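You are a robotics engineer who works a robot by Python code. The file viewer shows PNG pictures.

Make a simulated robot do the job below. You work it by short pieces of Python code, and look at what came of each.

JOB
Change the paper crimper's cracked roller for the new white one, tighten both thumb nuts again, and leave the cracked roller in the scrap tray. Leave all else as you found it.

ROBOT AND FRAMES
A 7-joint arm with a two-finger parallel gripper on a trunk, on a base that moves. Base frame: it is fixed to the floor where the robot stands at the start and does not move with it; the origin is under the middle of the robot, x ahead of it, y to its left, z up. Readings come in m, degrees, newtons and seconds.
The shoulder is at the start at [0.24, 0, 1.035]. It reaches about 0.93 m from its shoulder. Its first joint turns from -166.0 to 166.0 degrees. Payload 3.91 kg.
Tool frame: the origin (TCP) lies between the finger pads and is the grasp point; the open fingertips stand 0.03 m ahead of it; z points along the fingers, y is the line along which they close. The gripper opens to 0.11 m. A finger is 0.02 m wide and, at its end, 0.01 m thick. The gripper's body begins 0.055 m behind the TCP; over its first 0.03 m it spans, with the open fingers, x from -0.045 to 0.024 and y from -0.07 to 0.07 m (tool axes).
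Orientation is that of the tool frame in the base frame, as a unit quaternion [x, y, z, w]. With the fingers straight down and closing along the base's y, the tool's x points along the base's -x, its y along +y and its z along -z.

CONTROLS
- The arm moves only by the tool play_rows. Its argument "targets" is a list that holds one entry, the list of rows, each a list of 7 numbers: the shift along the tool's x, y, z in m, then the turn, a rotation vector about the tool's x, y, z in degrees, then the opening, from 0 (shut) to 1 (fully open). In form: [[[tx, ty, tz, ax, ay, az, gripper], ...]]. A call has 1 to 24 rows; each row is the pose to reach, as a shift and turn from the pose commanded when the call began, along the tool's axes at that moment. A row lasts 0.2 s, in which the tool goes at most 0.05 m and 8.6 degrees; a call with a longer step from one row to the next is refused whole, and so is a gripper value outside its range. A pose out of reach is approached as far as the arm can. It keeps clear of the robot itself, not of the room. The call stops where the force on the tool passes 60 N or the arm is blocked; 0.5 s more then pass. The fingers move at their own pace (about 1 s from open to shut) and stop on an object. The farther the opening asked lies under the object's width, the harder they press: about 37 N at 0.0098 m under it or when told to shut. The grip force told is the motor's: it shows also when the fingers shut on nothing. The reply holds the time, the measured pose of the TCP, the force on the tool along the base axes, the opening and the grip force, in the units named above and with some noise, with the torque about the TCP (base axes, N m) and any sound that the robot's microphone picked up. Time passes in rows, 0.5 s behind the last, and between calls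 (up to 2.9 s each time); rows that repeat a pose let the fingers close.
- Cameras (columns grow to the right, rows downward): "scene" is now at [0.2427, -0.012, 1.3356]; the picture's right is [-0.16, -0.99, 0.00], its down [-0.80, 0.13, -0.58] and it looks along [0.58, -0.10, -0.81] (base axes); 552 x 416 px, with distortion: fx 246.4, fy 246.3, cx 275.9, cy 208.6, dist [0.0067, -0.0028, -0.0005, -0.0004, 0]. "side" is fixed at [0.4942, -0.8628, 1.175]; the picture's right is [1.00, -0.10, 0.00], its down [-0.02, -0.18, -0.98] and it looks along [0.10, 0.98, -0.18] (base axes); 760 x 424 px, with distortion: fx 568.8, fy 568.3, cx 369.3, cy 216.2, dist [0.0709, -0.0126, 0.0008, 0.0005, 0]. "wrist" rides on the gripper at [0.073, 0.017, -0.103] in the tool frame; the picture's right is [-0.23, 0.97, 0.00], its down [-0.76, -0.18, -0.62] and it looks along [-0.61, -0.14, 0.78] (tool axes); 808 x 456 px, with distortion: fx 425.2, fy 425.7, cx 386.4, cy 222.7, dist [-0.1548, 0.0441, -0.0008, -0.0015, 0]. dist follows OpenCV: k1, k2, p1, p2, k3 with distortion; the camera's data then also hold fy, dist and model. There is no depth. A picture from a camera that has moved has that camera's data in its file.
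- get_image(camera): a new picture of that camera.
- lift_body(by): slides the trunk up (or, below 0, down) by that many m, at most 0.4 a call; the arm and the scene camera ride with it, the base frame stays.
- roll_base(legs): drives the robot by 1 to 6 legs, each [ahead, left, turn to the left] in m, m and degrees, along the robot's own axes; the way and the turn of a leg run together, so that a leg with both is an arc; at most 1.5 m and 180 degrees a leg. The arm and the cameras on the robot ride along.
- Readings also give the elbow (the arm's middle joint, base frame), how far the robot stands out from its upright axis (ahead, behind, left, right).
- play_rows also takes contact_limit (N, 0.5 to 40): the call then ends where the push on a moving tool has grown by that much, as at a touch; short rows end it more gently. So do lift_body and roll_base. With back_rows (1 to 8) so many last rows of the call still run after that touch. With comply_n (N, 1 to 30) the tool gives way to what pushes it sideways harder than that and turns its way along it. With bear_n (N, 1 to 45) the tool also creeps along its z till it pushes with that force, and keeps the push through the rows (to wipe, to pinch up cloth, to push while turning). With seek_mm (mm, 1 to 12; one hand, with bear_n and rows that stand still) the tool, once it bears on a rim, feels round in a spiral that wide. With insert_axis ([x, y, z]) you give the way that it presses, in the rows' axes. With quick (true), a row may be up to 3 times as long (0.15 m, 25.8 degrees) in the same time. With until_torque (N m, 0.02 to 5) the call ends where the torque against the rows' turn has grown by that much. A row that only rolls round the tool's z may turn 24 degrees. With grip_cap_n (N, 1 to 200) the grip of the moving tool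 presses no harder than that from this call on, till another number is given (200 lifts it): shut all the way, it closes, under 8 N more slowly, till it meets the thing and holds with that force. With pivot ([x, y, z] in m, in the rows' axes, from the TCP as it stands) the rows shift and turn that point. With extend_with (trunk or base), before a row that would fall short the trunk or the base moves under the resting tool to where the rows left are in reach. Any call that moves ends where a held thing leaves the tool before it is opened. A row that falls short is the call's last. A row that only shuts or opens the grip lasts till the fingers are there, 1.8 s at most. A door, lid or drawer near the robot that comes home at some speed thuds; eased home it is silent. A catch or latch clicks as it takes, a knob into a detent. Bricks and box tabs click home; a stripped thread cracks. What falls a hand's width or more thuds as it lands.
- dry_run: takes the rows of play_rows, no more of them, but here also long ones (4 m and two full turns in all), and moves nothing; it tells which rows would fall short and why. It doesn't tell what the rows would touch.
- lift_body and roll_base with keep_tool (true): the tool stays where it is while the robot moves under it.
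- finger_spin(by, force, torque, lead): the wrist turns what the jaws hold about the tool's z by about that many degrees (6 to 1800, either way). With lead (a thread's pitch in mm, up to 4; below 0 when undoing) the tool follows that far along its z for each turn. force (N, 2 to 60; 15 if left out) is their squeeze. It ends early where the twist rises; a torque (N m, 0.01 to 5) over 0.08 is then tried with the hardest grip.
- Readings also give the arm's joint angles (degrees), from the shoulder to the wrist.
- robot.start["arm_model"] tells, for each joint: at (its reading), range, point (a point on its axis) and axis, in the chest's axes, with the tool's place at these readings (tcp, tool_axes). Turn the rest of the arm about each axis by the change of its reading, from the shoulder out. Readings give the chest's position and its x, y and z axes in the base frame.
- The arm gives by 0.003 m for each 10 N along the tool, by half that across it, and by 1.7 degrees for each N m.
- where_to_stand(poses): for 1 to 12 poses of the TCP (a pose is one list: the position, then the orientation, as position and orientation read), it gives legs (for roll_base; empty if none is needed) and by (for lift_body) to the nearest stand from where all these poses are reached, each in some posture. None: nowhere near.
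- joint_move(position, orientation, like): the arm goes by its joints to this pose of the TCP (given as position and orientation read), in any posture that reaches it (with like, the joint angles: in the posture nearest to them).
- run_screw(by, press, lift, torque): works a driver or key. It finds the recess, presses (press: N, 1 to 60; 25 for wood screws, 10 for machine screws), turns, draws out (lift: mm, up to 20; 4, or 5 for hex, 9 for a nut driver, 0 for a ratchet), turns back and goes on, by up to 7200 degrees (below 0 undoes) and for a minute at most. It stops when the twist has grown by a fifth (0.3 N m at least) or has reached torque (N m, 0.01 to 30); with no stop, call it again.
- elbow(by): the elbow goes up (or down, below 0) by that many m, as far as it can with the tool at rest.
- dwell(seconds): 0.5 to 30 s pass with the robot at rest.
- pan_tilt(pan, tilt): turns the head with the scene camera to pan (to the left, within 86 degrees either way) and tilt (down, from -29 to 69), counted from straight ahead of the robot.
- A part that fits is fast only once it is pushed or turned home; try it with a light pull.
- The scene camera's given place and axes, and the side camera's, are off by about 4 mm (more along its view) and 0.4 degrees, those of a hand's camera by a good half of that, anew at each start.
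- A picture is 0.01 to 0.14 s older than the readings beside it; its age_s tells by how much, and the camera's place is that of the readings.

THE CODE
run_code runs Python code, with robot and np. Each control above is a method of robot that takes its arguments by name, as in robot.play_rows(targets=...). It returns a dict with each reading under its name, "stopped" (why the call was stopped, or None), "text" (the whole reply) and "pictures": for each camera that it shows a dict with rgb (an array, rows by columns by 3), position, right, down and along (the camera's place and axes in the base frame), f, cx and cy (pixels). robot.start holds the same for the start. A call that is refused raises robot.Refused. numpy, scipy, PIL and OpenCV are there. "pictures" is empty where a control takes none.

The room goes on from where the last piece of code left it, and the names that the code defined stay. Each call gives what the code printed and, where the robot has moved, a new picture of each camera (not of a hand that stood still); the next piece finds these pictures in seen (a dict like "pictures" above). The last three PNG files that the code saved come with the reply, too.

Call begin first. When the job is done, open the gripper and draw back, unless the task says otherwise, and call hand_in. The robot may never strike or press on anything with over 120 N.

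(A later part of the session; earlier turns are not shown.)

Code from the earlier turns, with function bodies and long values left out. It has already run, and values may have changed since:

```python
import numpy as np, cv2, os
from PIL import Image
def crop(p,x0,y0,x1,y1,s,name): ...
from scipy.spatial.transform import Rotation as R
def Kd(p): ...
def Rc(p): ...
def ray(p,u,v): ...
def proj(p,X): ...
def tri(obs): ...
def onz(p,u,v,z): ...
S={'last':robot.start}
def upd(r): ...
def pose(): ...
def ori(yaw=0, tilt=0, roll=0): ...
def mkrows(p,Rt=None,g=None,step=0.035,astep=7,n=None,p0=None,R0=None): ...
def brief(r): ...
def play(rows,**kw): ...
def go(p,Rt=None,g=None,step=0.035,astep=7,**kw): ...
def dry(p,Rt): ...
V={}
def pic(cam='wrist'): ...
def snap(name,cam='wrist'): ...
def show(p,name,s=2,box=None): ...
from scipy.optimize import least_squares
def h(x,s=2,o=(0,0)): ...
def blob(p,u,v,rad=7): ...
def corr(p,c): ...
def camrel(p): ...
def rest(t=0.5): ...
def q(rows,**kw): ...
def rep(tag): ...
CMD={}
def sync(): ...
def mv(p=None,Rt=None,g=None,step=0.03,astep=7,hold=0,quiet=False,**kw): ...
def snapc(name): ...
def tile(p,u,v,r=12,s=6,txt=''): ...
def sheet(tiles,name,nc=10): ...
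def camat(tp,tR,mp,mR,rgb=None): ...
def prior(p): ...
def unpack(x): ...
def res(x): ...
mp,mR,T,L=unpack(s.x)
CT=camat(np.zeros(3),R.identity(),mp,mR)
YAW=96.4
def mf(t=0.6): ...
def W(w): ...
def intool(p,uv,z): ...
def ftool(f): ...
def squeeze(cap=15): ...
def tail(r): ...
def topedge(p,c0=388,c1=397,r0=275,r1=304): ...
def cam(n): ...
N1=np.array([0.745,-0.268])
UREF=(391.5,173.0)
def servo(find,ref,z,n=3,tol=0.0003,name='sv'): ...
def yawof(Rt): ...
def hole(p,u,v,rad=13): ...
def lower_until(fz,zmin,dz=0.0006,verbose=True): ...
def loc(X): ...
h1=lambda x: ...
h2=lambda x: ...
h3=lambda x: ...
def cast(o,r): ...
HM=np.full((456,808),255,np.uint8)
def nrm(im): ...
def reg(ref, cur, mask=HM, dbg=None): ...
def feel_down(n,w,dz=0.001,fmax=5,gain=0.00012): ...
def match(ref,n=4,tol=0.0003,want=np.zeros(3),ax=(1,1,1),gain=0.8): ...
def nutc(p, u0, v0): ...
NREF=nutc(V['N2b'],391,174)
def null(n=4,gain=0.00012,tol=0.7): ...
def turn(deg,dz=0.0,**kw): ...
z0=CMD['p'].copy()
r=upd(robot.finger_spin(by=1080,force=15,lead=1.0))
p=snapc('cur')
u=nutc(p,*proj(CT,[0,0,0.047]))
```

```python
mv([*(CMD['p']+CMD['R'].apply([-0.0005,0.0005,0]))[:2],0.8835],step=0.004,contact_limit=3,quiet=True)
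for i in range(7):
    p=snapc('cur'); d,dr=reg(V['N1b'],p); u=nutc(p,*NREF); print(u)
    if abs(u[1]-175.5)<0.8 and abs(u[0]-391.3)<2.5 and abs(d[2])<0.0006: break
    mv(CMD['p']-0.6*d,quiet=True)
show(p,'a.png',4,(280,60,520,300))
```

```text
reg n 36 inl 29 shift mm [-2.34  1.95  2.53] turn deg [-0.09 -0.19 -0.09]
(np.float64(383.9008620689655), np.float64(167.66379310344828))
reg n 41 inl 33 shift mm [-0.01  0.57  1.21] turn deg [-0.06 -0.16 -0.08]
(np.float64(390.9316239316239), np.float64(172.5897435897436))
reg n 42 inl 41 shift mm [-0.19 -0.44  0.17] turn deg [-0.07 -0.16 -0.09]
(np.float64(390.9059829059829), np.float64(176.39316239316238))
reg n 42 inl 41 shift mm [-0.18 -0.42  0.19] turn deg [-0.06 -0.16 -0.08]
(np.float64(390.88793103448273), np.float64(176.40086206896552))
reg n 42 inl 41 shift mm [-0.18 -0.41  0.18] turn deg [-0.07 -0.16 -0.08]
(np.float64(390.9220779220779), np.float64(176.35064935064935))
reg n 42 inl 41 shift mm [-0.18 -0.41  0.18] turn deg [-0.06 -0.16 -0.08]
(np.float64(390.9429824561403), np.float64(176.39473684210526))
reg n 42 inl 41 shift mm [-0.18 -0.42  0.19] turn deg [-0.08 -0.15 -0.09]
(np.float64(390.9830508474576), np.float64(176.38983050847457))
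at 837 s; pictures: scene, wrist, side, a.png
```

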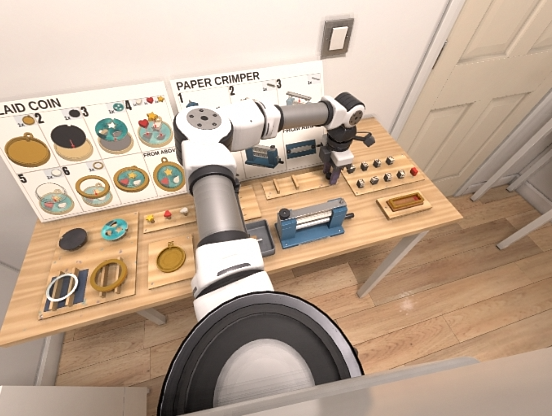

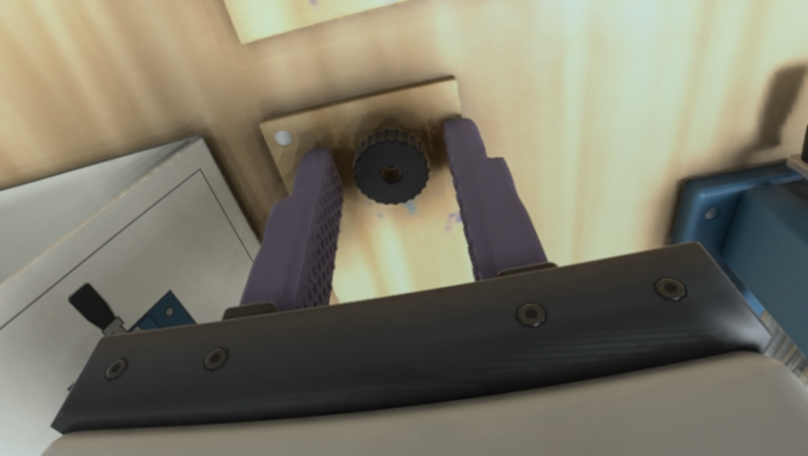

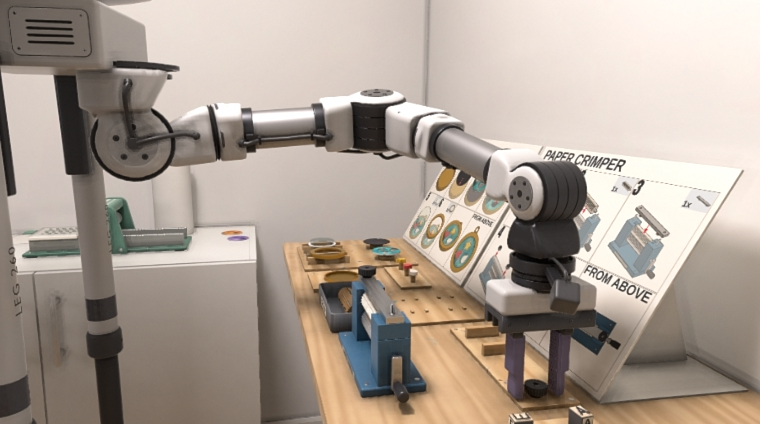

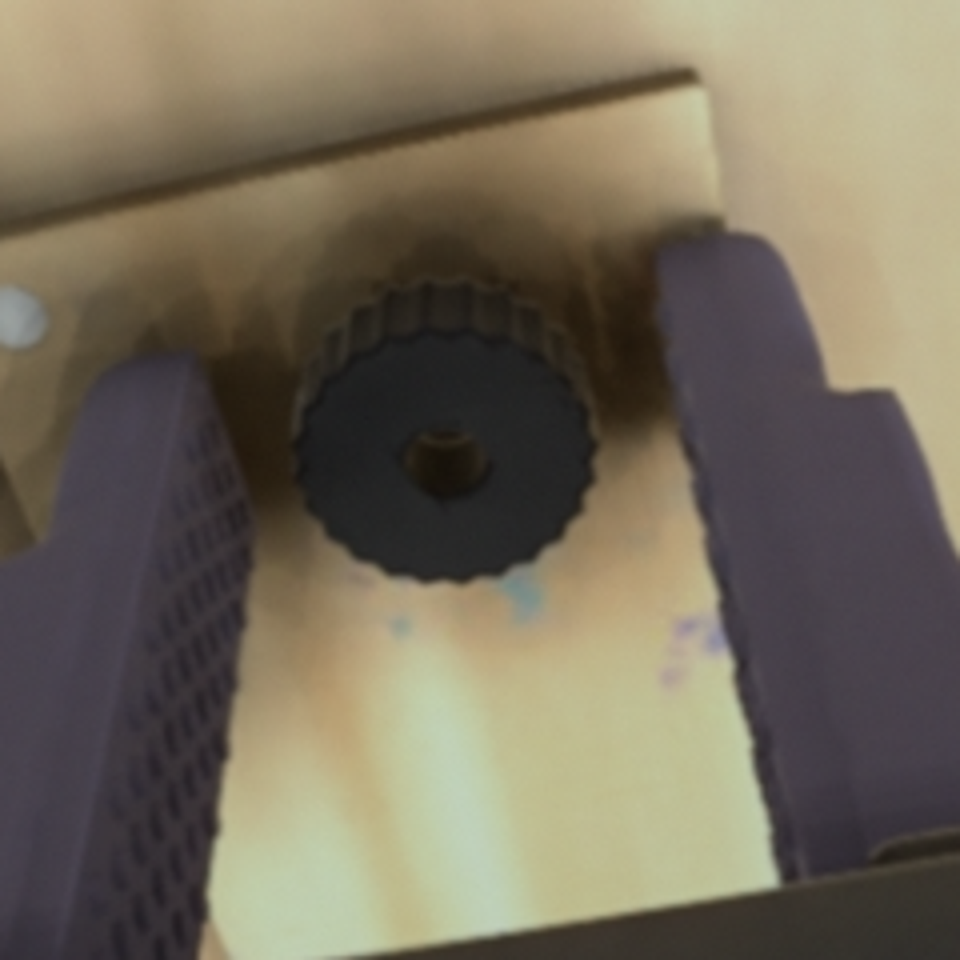

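```python
f=squeeze(15); p=snapc('cur'); print(nutc(p,*NREF))
mv(g=0.0,quiet=True,grip_cap_n=20)
mv(CMD['p']+[0,0,0.03],step=0.01,quiet=True); mv([*CMD['p'][:2],1.012],quiet=True)
mv([0.5845,-0.2330,1.012],step=0.025,quiet=True)
mv([0.5845,-0.2330,0.993],step=0.005,contact_limit=3,quiet=True)
def reg2(ref,cur,guess):
    a,b=nrm(ref['rgb']),nrm(cur['rgb'])
    pts=cv2.goodFeaturesToTrack(a,250,0.02,7,mask=HM,blockSize=5)
    tp,tR=ref.get('cp',ref['tcp']),ref.get('cR',ref['Rt'])
    c0=camat(tp,tR,mp,mR); X=np.array([cast(*ray(c0,*u)) for u in pts[:,0]])
    g=proj(camat(tp+guess,tR,mp,mR),X).astype(np.float32)[:,None].copy()
    p2,st,er=cv2.calcOpticalFlowPyrLK(a,b,pts,g.copy(),winSize=(13,13),maxLevel=1,flags=cv2.OPTFLOW_USE_INITIAL_FLOW)
    p1,st2,_=cv2.calcOpticalFlowPyrLK(b,a,p2,pts.copy(),winSize=(13,13),maxLevel=1,flags=cv2.OPTFLOW_USE_INITIAL_FLOW)
    ok=(st[:,0]==1)&(st2[:,0]==1)&(np.linalg.norm(p1-pts,axis=2)[:,0]<0.4); X=X[ok];p2=p2[ok,0]
    def rs(x): return (proj(camat(tp+x[:3],R.from_rotvec(x[3:])*tR,mp,mR),X)-p2).ravel()
    s=least_squares(rs,np.r_[guess,0,0,0],x_scale=0.001,loss='soft_l1',f_scale=0.3); s=least_squares(rs,s.x,x_scale=0.001,loss='cauchy',f_scale=0.4)
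    e=np.linalg.norm(s.fun.reshape(-1,2),axis=1)
    print('reg2 n',len(e),'inl',(e<0.6).sum(),'shift mm',np.round(s.x[:3]*1000,2),'turn deg',np.round(np.degrees(s.x[3:]),2)); return s.x[:3]
print('test',); reg2(V['B4'],V['B0'],np.array([0,0,0.019]))
for i in range(4):
    p=snapc('cur'); d=reg2(V['A4'],p,np.array([0,0,0.02])); e=(d-[0,-0.0002,0])*[1,1,0]
    if np.abs(e).max()<0.00055 or i==3: break
    mv(CMD['p']-0.6*e,quiet=True)
print(nutc(p,*NREF)); show(p,'a.png',4,(280,20,520,260)); show(snap('s','side'),'c.png',12,(360,260,425,335))
```

```text
width 0.0251 grip 13.0 F tool [ 0.02 -0.19 -0.06] F base [0.19 0.   0.06] T [-0.04, 0.01, 0.02] [0.746, -0.268, 0.8829]
(np.float64(390.52466367713004), np.float64(173.73991031390133))
test
reg2 n 140 inl 84 shift mm [-1.06 -1.16 20.92] turn deg [ 0.05 -0.06 -0.34]
reg2 n 124 inl 89 shift mm [-0.53 -0.43 19.97] turn deg [ 0.07 -0.05 -0.1 ]
(np.float64(390.3916349809886), np.float64(172.95437262357413))
at 847 s; pictures: scene, wrist, side, a.png, c.png
```

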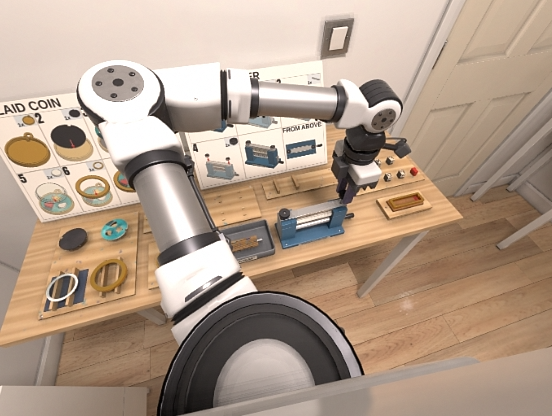

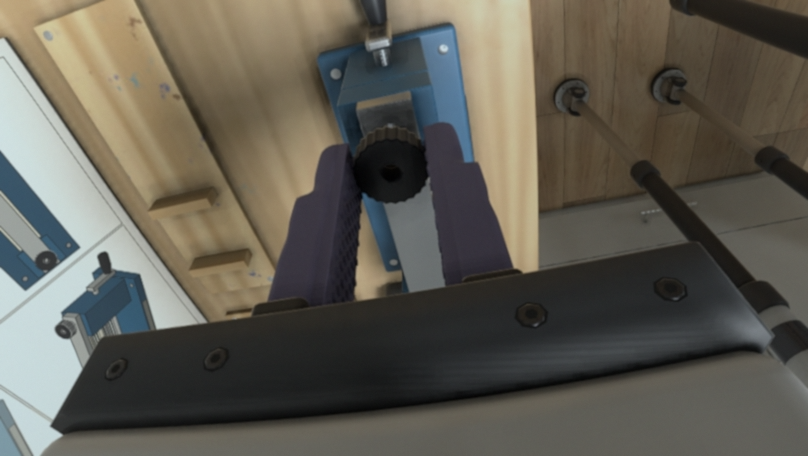

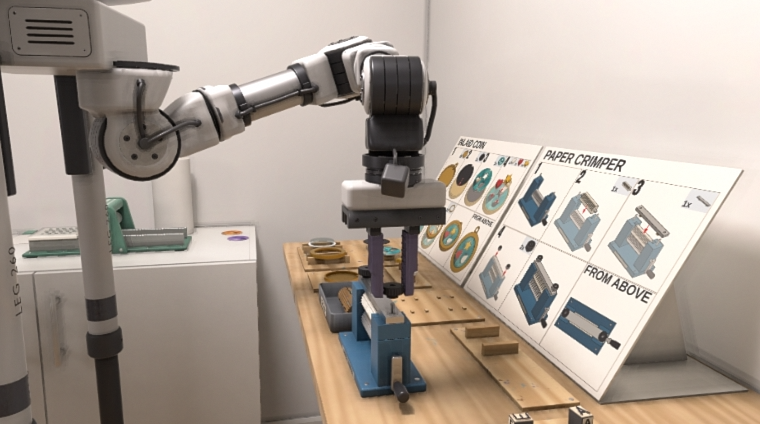

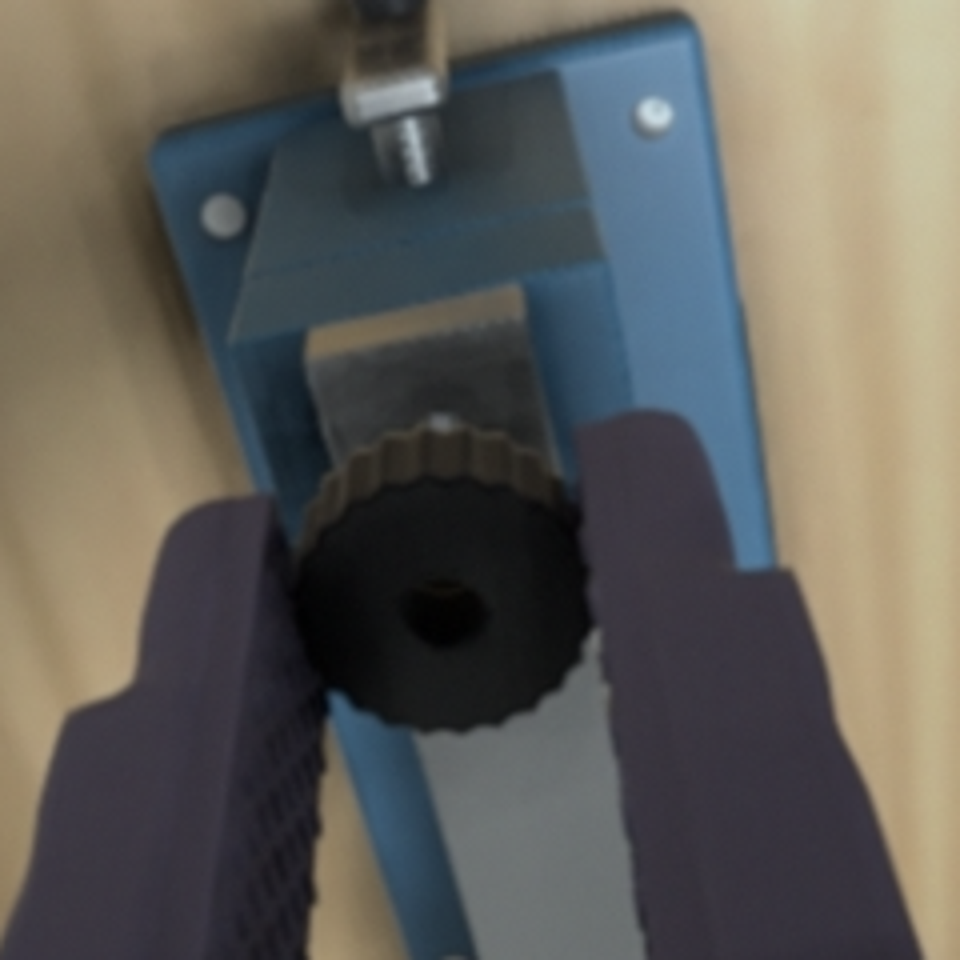

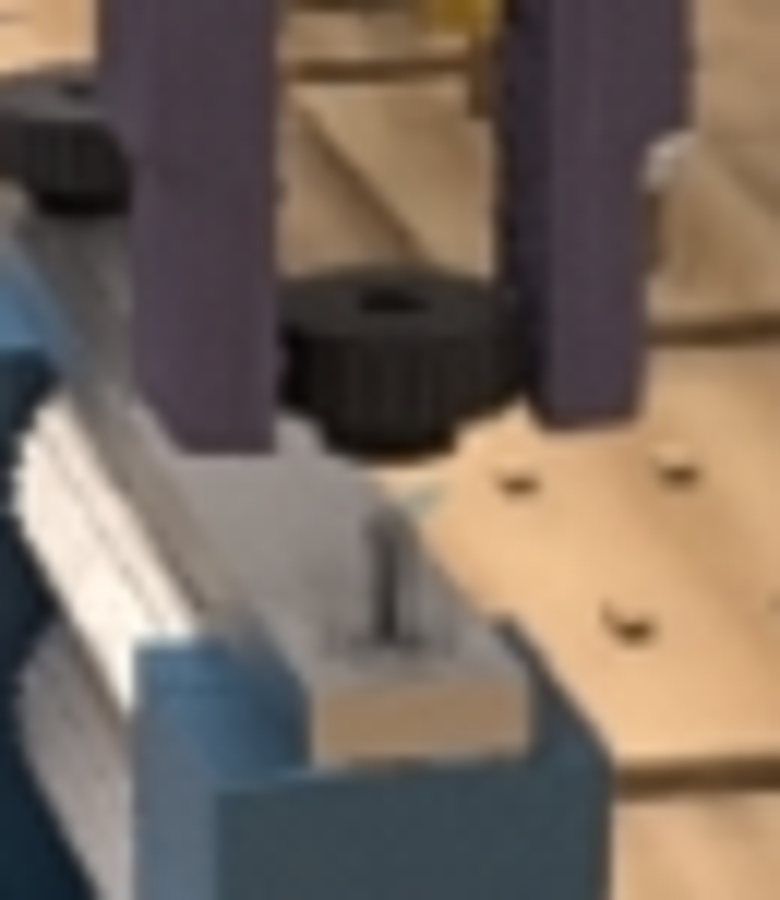

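```python
mv(CMD['p']+[0.0004,0.0009,-0.002],quiet=True)
p=snapc('cur'); d=reg2(V['A4'],p,np.array([0,0,0.018]))
feel_down(18,0.1,fmax=2.5)
null()
p=snapc('cur'); print(nutc(p,*NREF)); reg(V['A4'],p); show(p,'a.png',4,(280,20,520,260)); show(snap('s','side'),'c.png',12,(360,260,425,335))
```

```text
reg2 n 118 inl 89 shift mm [-0.38  0.68 17.98] turn deg [ 0.06 -0.05 -0.13]
0.99 [-0.18 -0.02 -0.06] [0.04, 0.0, -0.01] [0.5844, -0.2311, 0.9907]
0.989 [ 0.11 -0.13  0.17] [0.01, -0.01, 0.01] [0.5837, -0.2313, 0.9903]
0.988 [ 0.22 -0.03 -0.28] [-0.02, -0.02, 0.02] [0.5842, -0.2317, 0.989]
0.987 [-0.06  0.05  0.24] [-0.03, -0.02, -0.01] [0.5842, -0.2317, 0.989]
0.986 [ 0.33 -0.28 -0.08] [0.0, -0.02, 0.02] [0.5837, -0.2323, 0.9875]
0.985 [ 0.05  0.02 -0.09] [0.0, -0.01, 0.02] [0.5846, -0.2319, 0.9864]
0.984 [ 0.03 -0.15  0.38] [0.02, 0.03, 0.03] [0.5846, -0.2319, 0.9864]
0.983 [0.03 0.19 0.09] [0.02, 0.03, -0.03] [0.5843, -0.2313, 0.9842]
0.982 [ 0.24 -0.38  0.19] [0.0, 0.01, 0.02] [0.5843, -0.2313, 0.9842]
0.981 [ 0.91 -0.22  0.33] [0.02, -0.05, 0.01] [0.582, -0.2323, 0.9828]
0.98 [ 0.15 -0.22 -0.14] [-0.01, 0.0, -0.01] [0.5839, -0.2314, 0.9828]
0.979 [-0.07  0.04 -0.08] [0.03, -0.02, -0.02] [0.5843, -0.2329, 0.9805]
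0.978 [-0.28  0.08 -0.3 ] [0.01, 0.01, 0.02] [0.5845, -0.2314, 0.9803]
0.977 [-0.51  0.32  0.06] [-0.05, -0.01, -0.01] [0.5847, -0.2303, 0.9786]
0.976 [-0.92  3.49  0.18] [0.01, 0.01, 0.02] [0.5845, -0.2311, 0.9772]
0.975 [ 0.33 -0.19  2.55] [0.0, 0.0, -0.01] [0.5845, -0.231, 0.9772]
  f [-0.48 -0.12  2.82] [0.05, 0.04, -0.02] [0.5845, -0.231, 0.9772]
(np.float64(390.61507936507934), np.float64(173.46825396825398))
reg n 125 inl 99 shift mm [-0.32  1.18  3.32] turn deg [ 0.05 -0.08 -0.15]
at 874 s; pictures: scene, wrist, side, a.png, c.png
```

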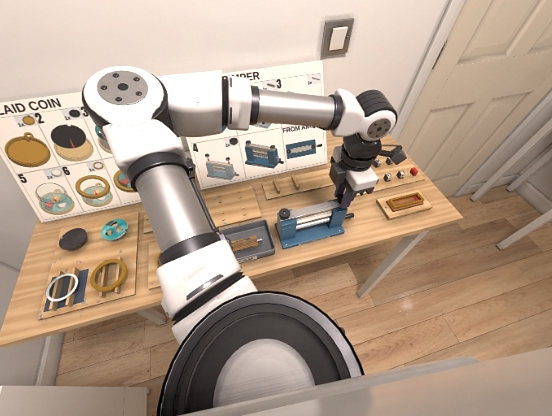

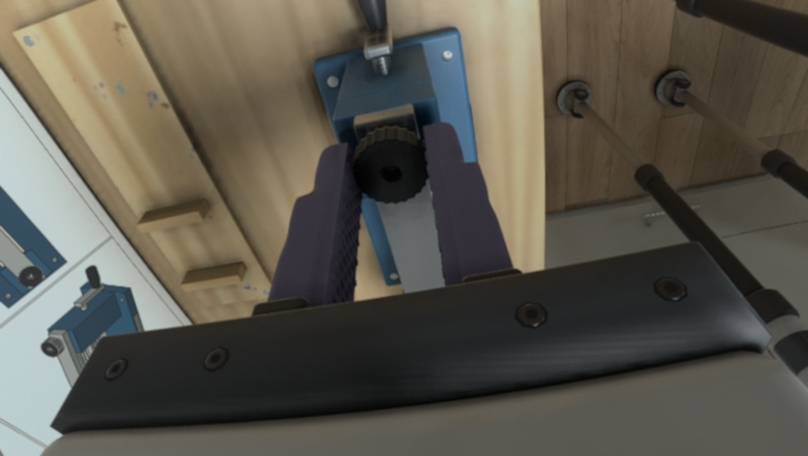

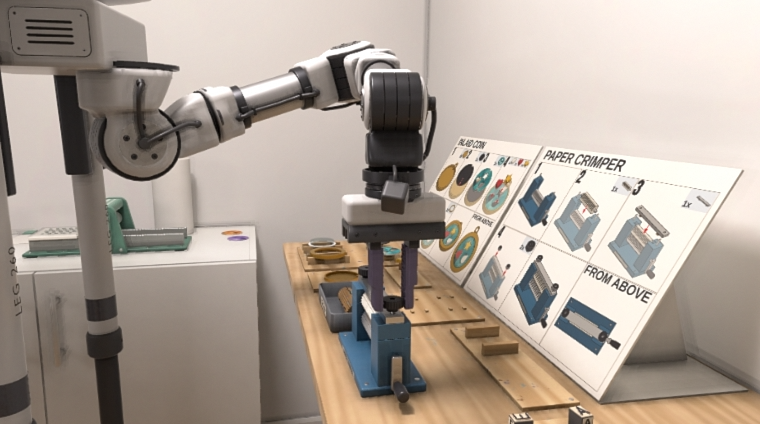

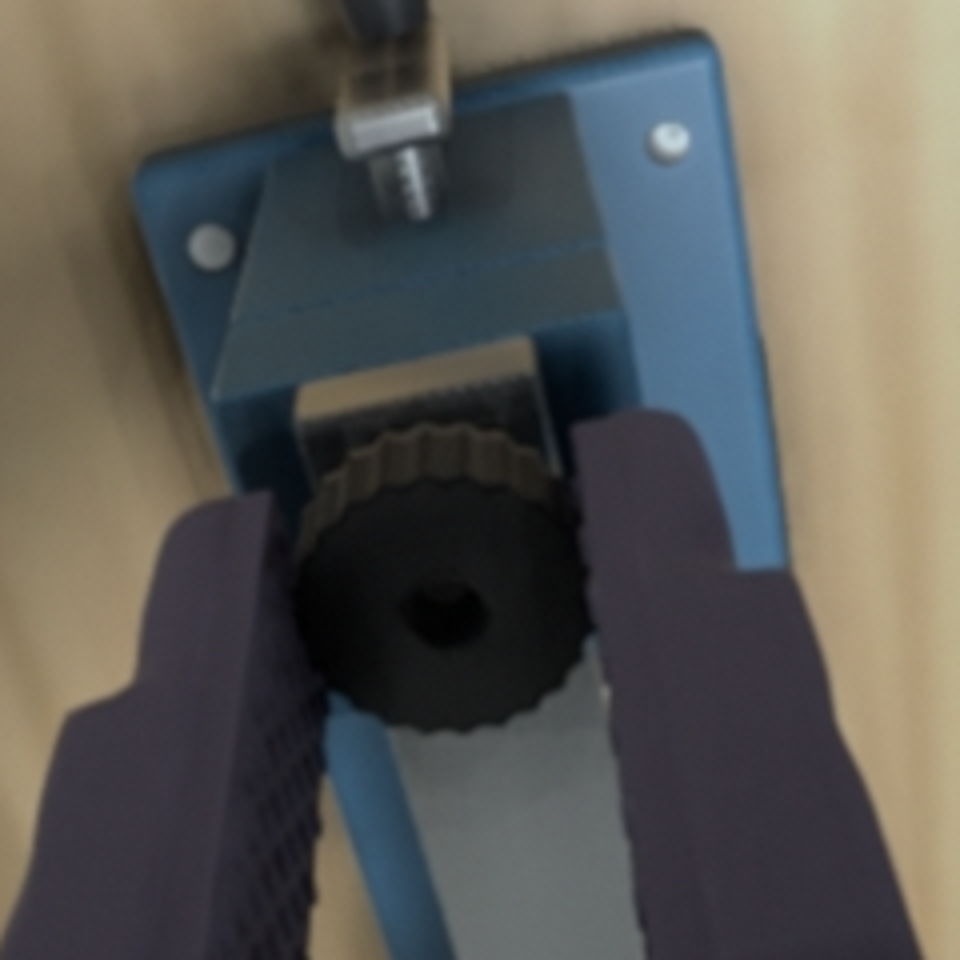

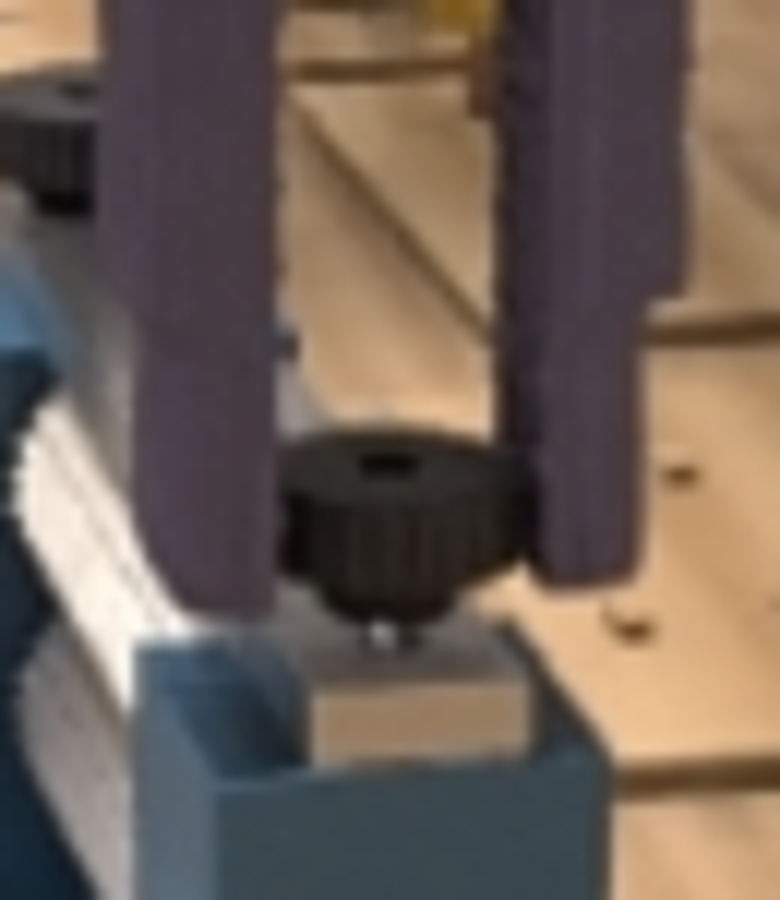

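```python
def turnp(deg,dz,piv,**kw):
    c=CMD['p']+CMD['R'].apply(piv); Rn=CMD['R']*R.from_euler('z',deg,degrees=True)
    r=mv(c-Rn.apply(piv)-[0,0,dz],Rn,quiet=True,**kw)
    print(round(yawof(CMD['R']),1),'T',r['wrist_torque'],'F',r['force'],r['position'],r['gripper_width']); return r
mv(CMD['p']-[0,0,0.0003],quiet=True); print(mf())
piv=np.array([0.0010,0,0])
for dg in (6,6,10,20,25,25):
    r=turnp(dg,dg/360*0.001*0.5,piv,until_torque=0.12,astep=3)
    if r['stopped']: break
print(mf())
z0=CMD['p'].copy()
for i in range(4):
    mv(CMD['p']+[0,0,0.0006],hold=2,quiet=True); f=mf(); print(f,S['last']['position'])
    if f[2]<-2.5: break
mv(CMD['p']-[0,0,0.0005],quiet=True); print(mf())
AX=CMD['p']+CMD['R'].apply(piv)
```

```text
[ 0.34 -0.31  2.41]
90.4 T [0.03, -0.04, 0.04] F [0.3, 1.4, 3.2] [0.5846, -0.231, 0.9772] 0.0248
84.4 T [0.02, 0.0, 0.02] F [0.4, 1.3, 0.3] [0.5847, -0.231, 0.9772] 0.0248
74.4 T [0.04, 0.09, 0.05] F [2.5, 1.6, 1.4] [0.5847, -0.2311, 0.9772] 0.0248
54.4 T [0.04, 0.0, 0.01] F [-0.1, 0.7, 5.7] [0.585, -0.2311, 0.9771] 0.0248
29.4 T [0.04, 0.04, 0.06] F [0.8, -0.2, 2.1] [0.5845, -0.2314, 0.9762] 0.0248
4.4 T [0.0, 0.01, 0.03] F [-2.4, 0.6, 3.4] [0.5847, -0.2318, 0.9762] 0.0248
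[-2.02  0.15  2.66]
[ 0.59 -0.08  0.21] [0.5847, -0.2317, 0.9762]
[-0.11  0.29 -0.49] [0.5847, -0.2317, 0.9762]
[ 0.01 -0.1  -0.01] [0.5847, -0.2317, 0.9762]
[-0.4  -0.04 -2.92] [0.5847, -0.2317, 0.9762]
[-0.26  0.2  -3.2 ]
at 890 s; pictures: scene, wrist, side
```

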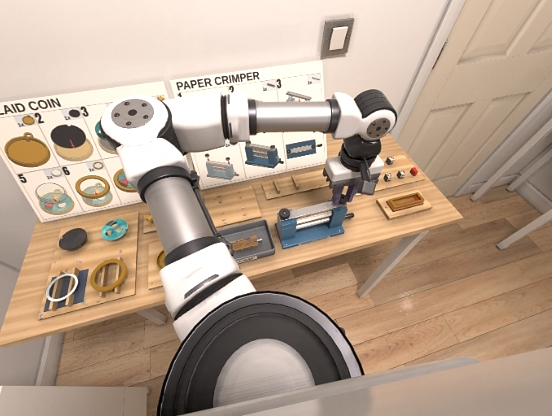

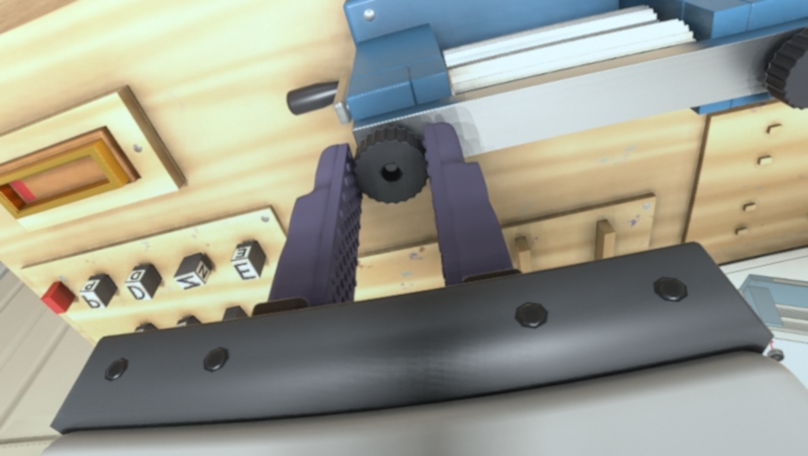

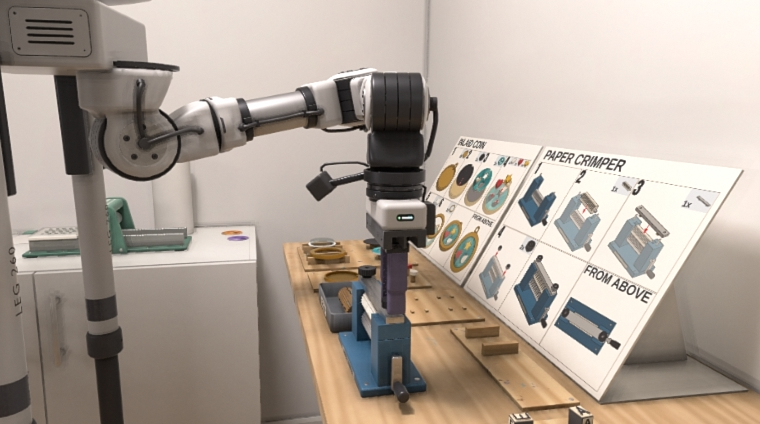

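```python
mv(CMD['p']-[0,0,0.0005],quiet=True)
mv(g=W(0.036),hold=2,quiet=True)
mv([AX[0],AX[1],CMD['p'][2]],ori(YAW),quiet=True); p=snapc('cur'); d,dr=reg(V['A4'],p)
if np.abs(d[:2]).max()>0.0005: mv(CMD['p']-d*[0.7,0.7,0],quiet=True)
mv(Rt=ori(YAW+60),quiet=True)
r=upd(robot.finger_spin(by=1620,force=15,lead=1.0)); tail(r)
rest(); p=snap('cur'); show(p,'a.png',4,(280,60,520,300)); show(snap('s','side'),'c.png',12,(360,260,425,335))
```

```text
reg n 131 inl 96 shift mm [-0.63 -1.46  4.09] turn deg [ 0.19  0.11 -0.23]
958.5 | [0.5855, -0.2318, 0.974] | [0.531, 0.848, -0.002, -0.001] | [-0.6, -0.5, -1.2] | [0.0, -0.02, -0.01] | 0.0392 | 0.1 | [-26.8, 96.9, 85.9, 120.4, 81.7, 89.8, 150.3] | stopped: None
   > mean force: [-0.23, -0.29, 0.03]
   > fingers rolled: 1120.0
   > strokes: 7
at 959 s; pictures: scene, wrist, side, a.png, c.png
```

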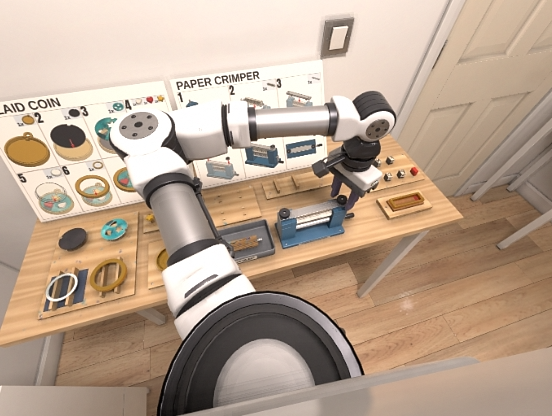

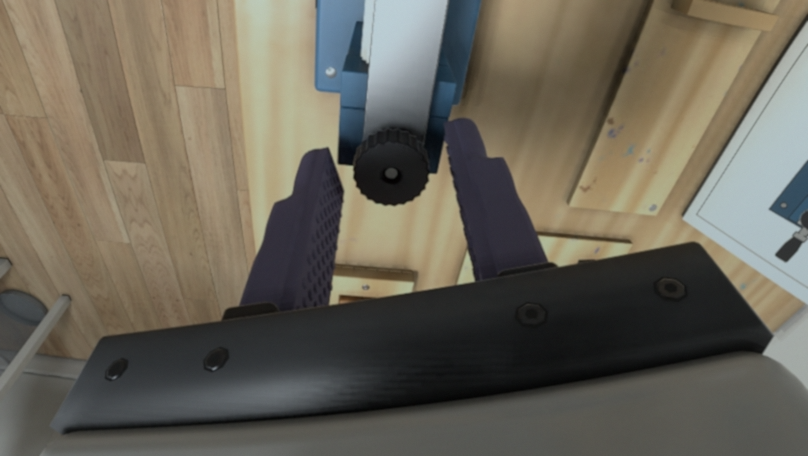

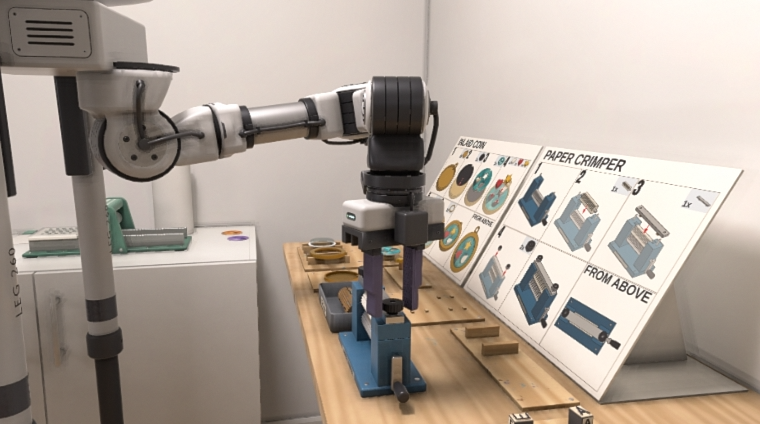

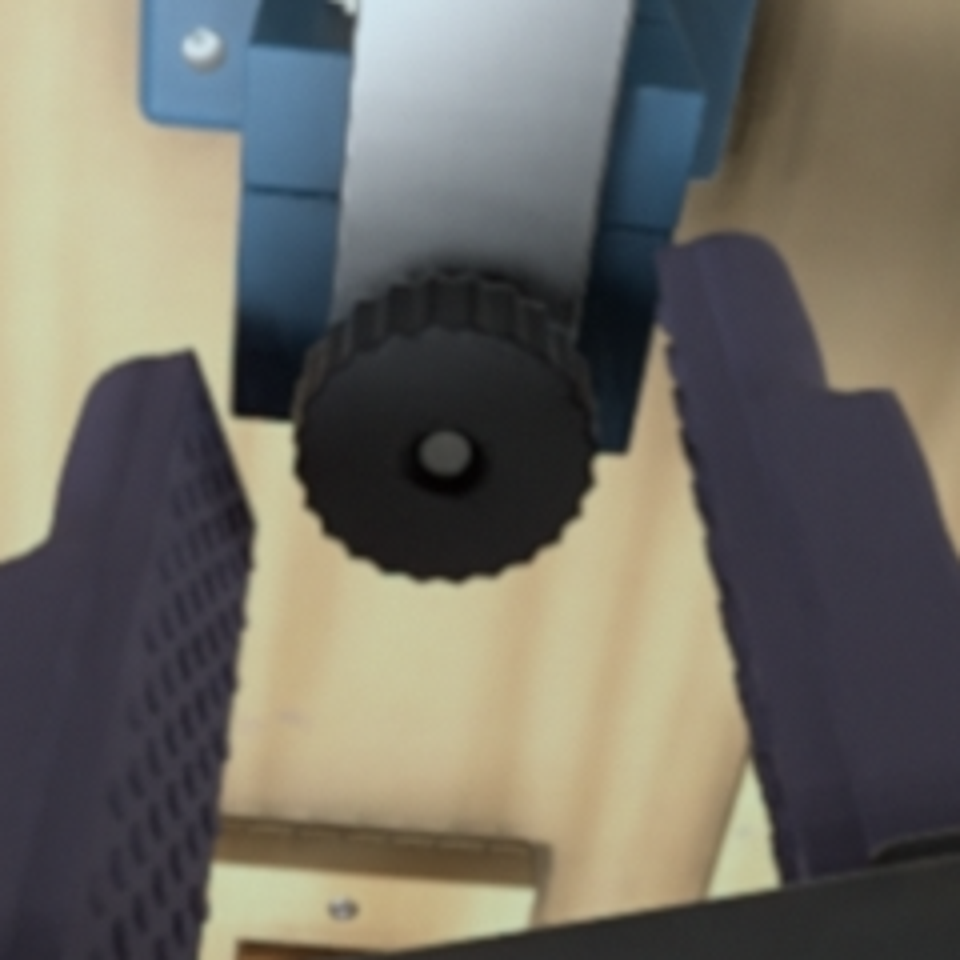

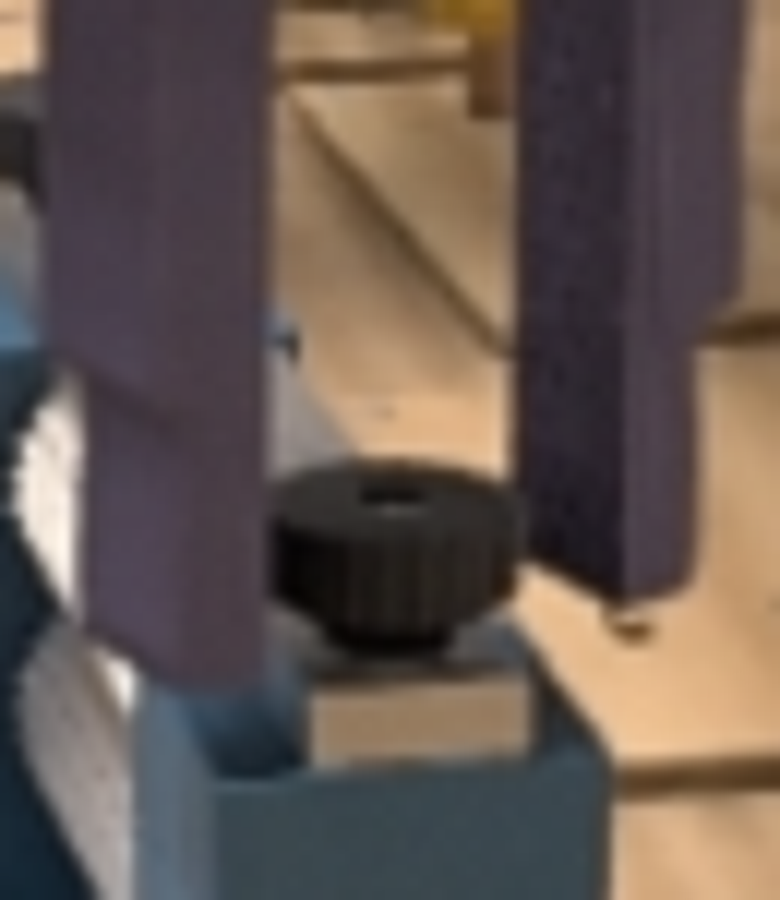

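```python
sync(); S['g']=W(0.039)
mv([0.5848,-0.2322,0.9738],ori(20),quiet=True); mv(Rt=ori(YAW),quiet=True)
p=servo(lambda p:blob(p,*UREF,rad=8),(391.5,172.6),0.0205,n=3,tol=0.0006,name='cur'); reg(V['A4'],p)
mv(Rt=ori(YAW+60),quiet=True)
r=upd(robot.finger_spin(by=540,force=15,lead=1.0)); tail(r)
rest(); p=snap('cur'); show(p,'a.png',4,(280,60,520,300)); show(snap('s','side'),'c.png',12,(360,260,425,335))
```

```text
px [393.2 172.2] off mm [0.02 0.6  0.  ] [0.5852, -0.232, 0.9744]
reg n 140 inl 105 shift mm [ 0.55  0.4  -0.21] turn deg [-0.02  0.21 -0.06]
1013.3 | [0.5845, -0.2319, 0.9735] | [0.749, -0.663, 0.002, 0.003] | [-0.6, -0.2, -0.3] | [0.02, 0.02, 0.01] | 0.0388 | 0.1 | [-27.1, 107.1, 91.9, 120.7, 76.1, 79.4, -8.9] | stopped: None
   > mean force: [0.01, -0.05, 0.26]
   > fingers rolled: 540.0
   > strokes: 7
at 1014 s; pictures: scene, wrist, side, a.png, c.png
```

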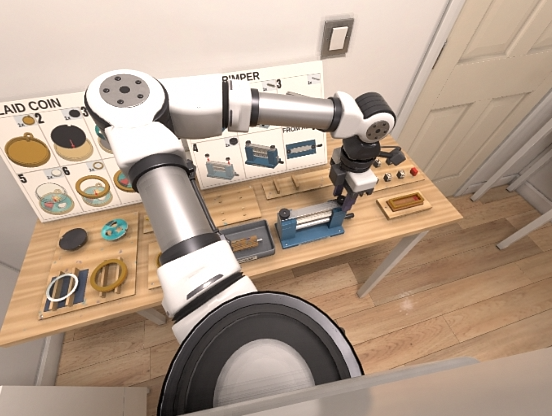

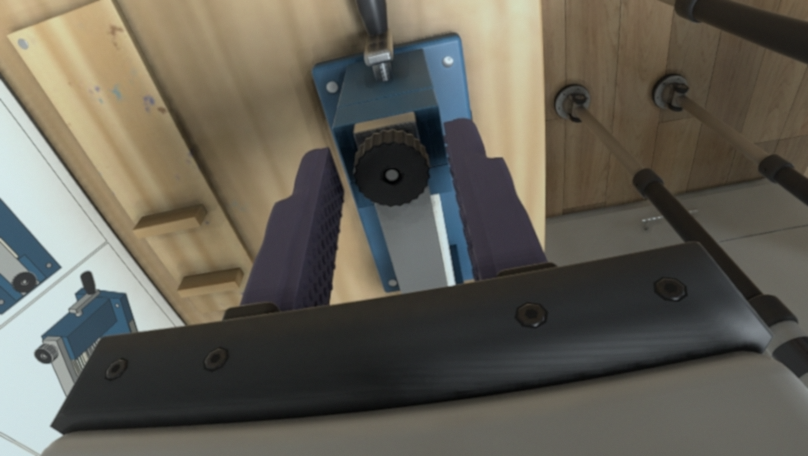

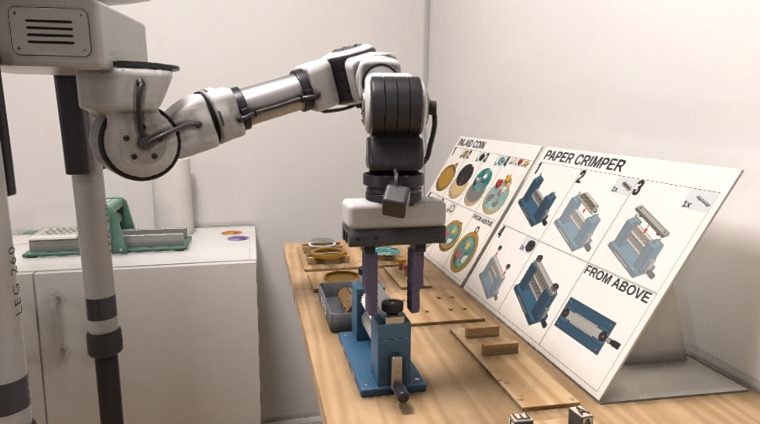

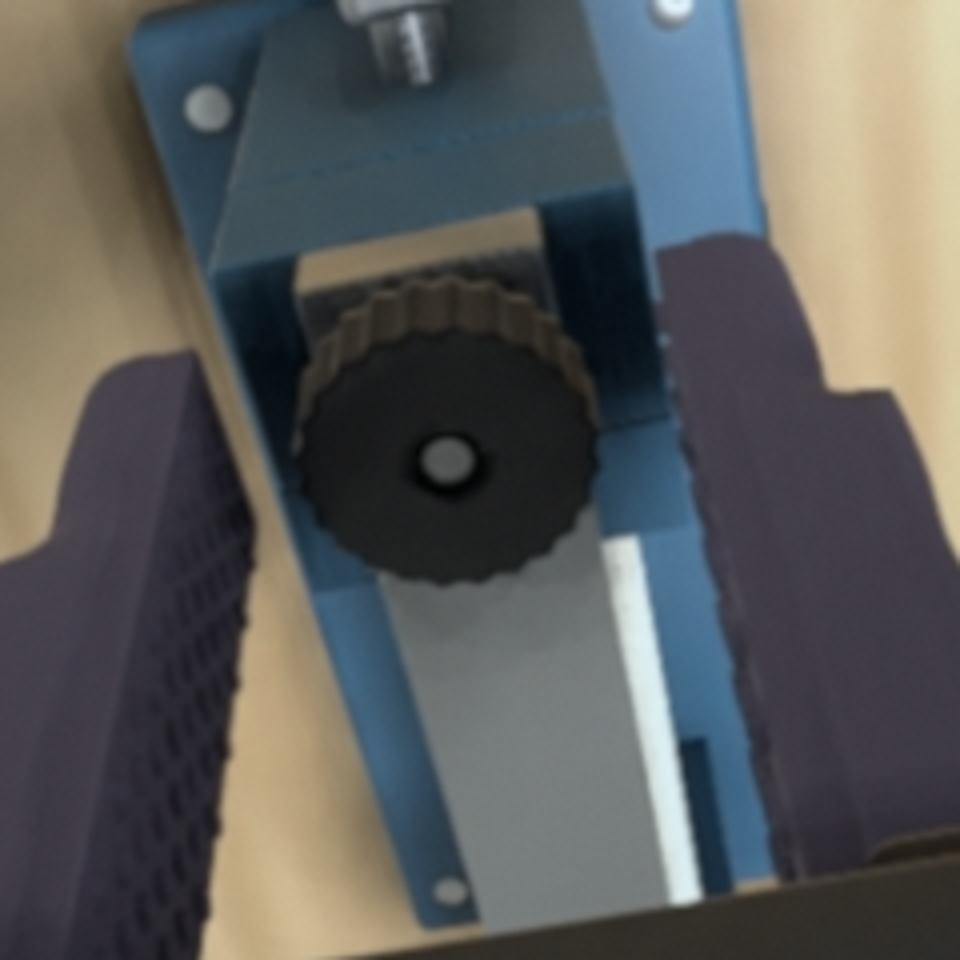

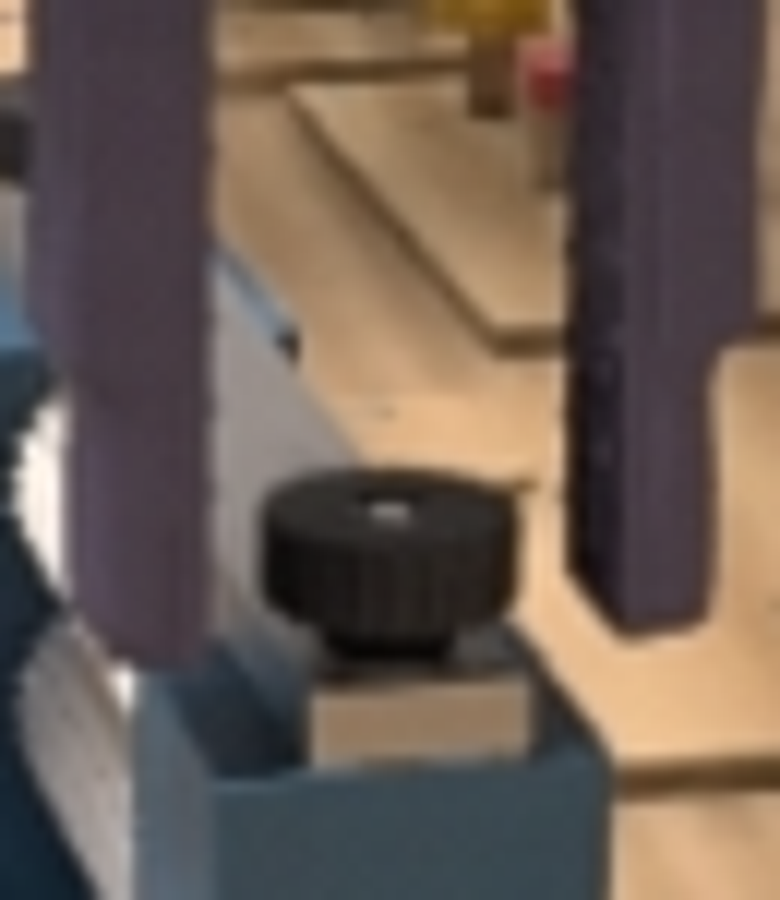

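```python
sync(); S['g']=W(0.039)
mv(Rt=ori(YAW),quiet=True)
p=servo(lambda p:blob(p,*UREF,rad=8),(391.5,173.0),0.0205,n=3,tol=0.0006,name='cur'); reg(V['A4'],p)
print([topedge(V[n],393,397,290) for n in('side','s')])
squeeze(200); null()
def tz(n=3):
    return np.mean([rest()['wrist_torque'][2] for i in range(n)])
def tighten(lim=0.17,n=12,dg=3):
    for k in range(n):
        r=mv(Rt=CMD['R']*R.from_euler('z',dg,degrees=True),quiet=True)
        t0=r['wrist_torque'][2]; t=tz(2)
        print(k,round(yawof(pose()[1]),1),t0,round(t,3),r['force'],r['gripper_width'],[l for l in r['text'].split('\n') if not l.startswith(('clock','position','orientation','force:','wrist_torque','gripper_width','grasp_force','joint','elbow','trunk travel','robot x','stands out','chest ','head pan'))])
        if (t0+2*t)/3>lim: break
p0=snapc('t0')
tighten(n=6)
p=snapc('t1'); im=np.hstack([p0['rgb'][110:230,320:460],p['rgb'][110:230,320:460]]); Image.fromarray(np.clip(im*1.8,0,255).astype(np.uint8)).resize((1400,600),Image.BICUBIC).save('a.png')
```

```text
px [394.6 176.5] off mm [-1.6   0.72  0.  ] [0.5858, -0.2334, 0.9714]
px [388.7 171.9] off mm [ 0.62 -0.82  0.  ] [0.5828, -0.232, 0.9734]
px [391.6 172.2] off mm [0.31 0.12 0.  ] [0.583, -0.2314, 0.9731]
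reg n 133 inl 106 shift mm [ 0.06  1.03 -1.1 ] turn deg [ 0.2   0.03 -0.28]
[np.float64(298.873388042204), np.float64(298.75697569756977)]
width 0.0245 grip 37.0 F tool [-0.    1.29 -0.03] F base [-1.28 -0.14  0.03] T [0.01, -0.02, -0.03] [0.5827, -0.2314, 0.9732]
  f [-0.99  0.25 -0.12] [0.02, 0.09, -0.01] [0.5827, -0.2314, 0.9732]
  f [-0.46 -0.04  0.18] [0.02, 0.09, -0.01] [0.5827, -0.2314, 0.9732]
0 93.7 0.43 0.21 [-1.8, -0.8, -0.1] 0.0248 []
at 1024 s; pictures: scene, wrist, side, a.png
```

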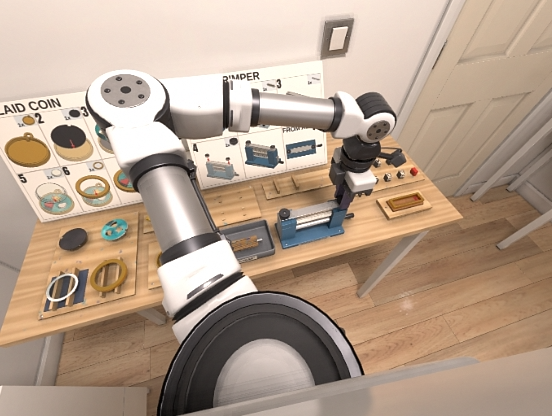

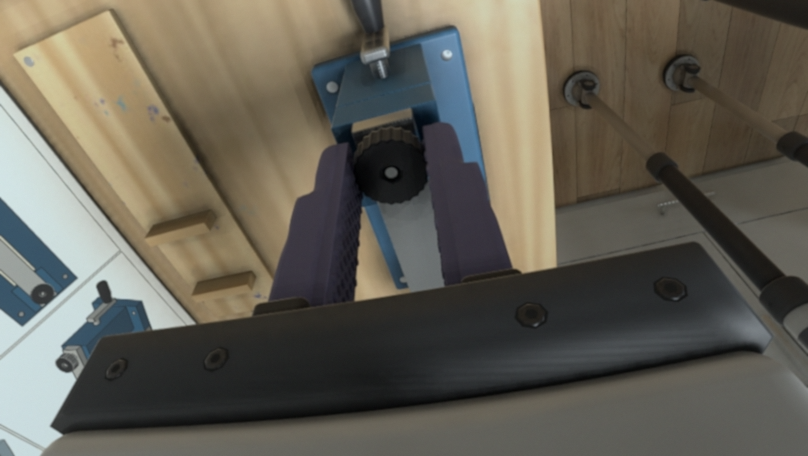

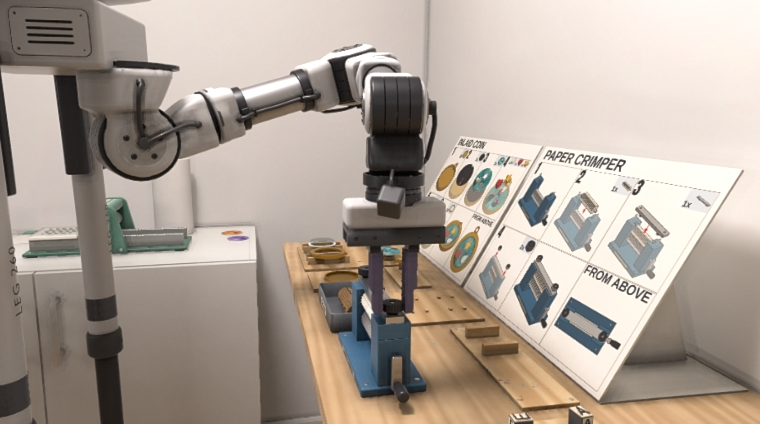

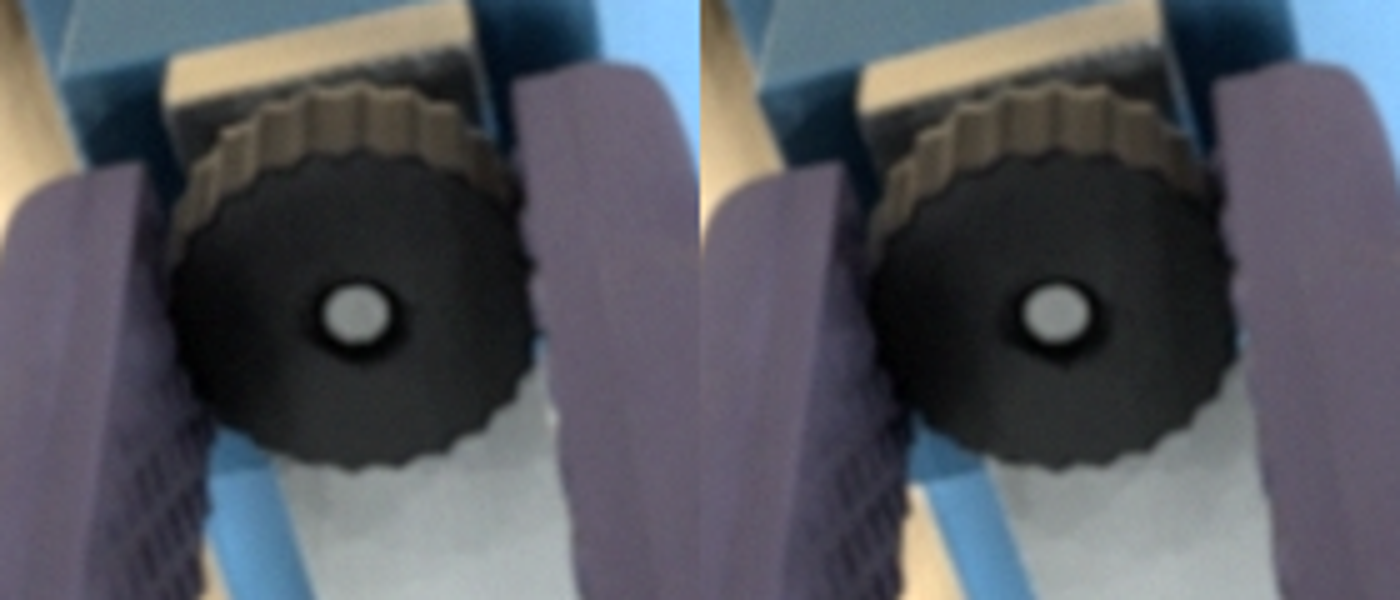

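```python
mv(g=W(0.04),hold=3,quiet=True); print(rest()['wrist_torque'])
mv(CMD['p']+[0,0,0.037],step=0.008,quiet=True)
mv([0.5683,-0.0853,1.01],ori(YAW),quiet=True)
mv([0.5683,-0.0853,0.992],quiet=True); p=snapc('cur'); d,dr=reg(V['B0'],p); show(p,'b.png',4,(280,20,520,260))
mv([0.5683,-0.0853,0.9735],step=0.004,contact_limit=4,quiet=True)
for i in range(4):
    p=snapc('cur'); d,dr=reg(V['B4'],p); e=d-[0.0003,-0.0006,0.0003]
    if np.abs(e).max()<0.0006 or i==3: break
    mv(CMD['p']-0.6*e,quiet=True)
print(blob(p,*UREF,rad=8)); show(p,'a.png',4,(280,60,520,300))
```

```text
[0.03, -0.02, -0.01]
reg n 177 inl 117 shift mm [ 1.37  1.96 -1.46] turn deg [0.41 0.16 0.23]
reg n 148 inl 103 shift mm [ 1.   -2.39  0.35] turn deg [ 0.43  0.06 -0.11]
reg n 151 inl 112 shift mm [ 1.22 -0.92  0.44] turn deg [ 0.43  0.06 -0.13]
reg n 151 inl 115 shift mm [ 0.24 -0.78  0.43] turn deg [ 0.44  0.06 -0.12]
(np.float64(391.2923184141243), np.float64(173.04560941613755))
at 1034 s; pictures: scene, wrist, side, b.png, a.png
```

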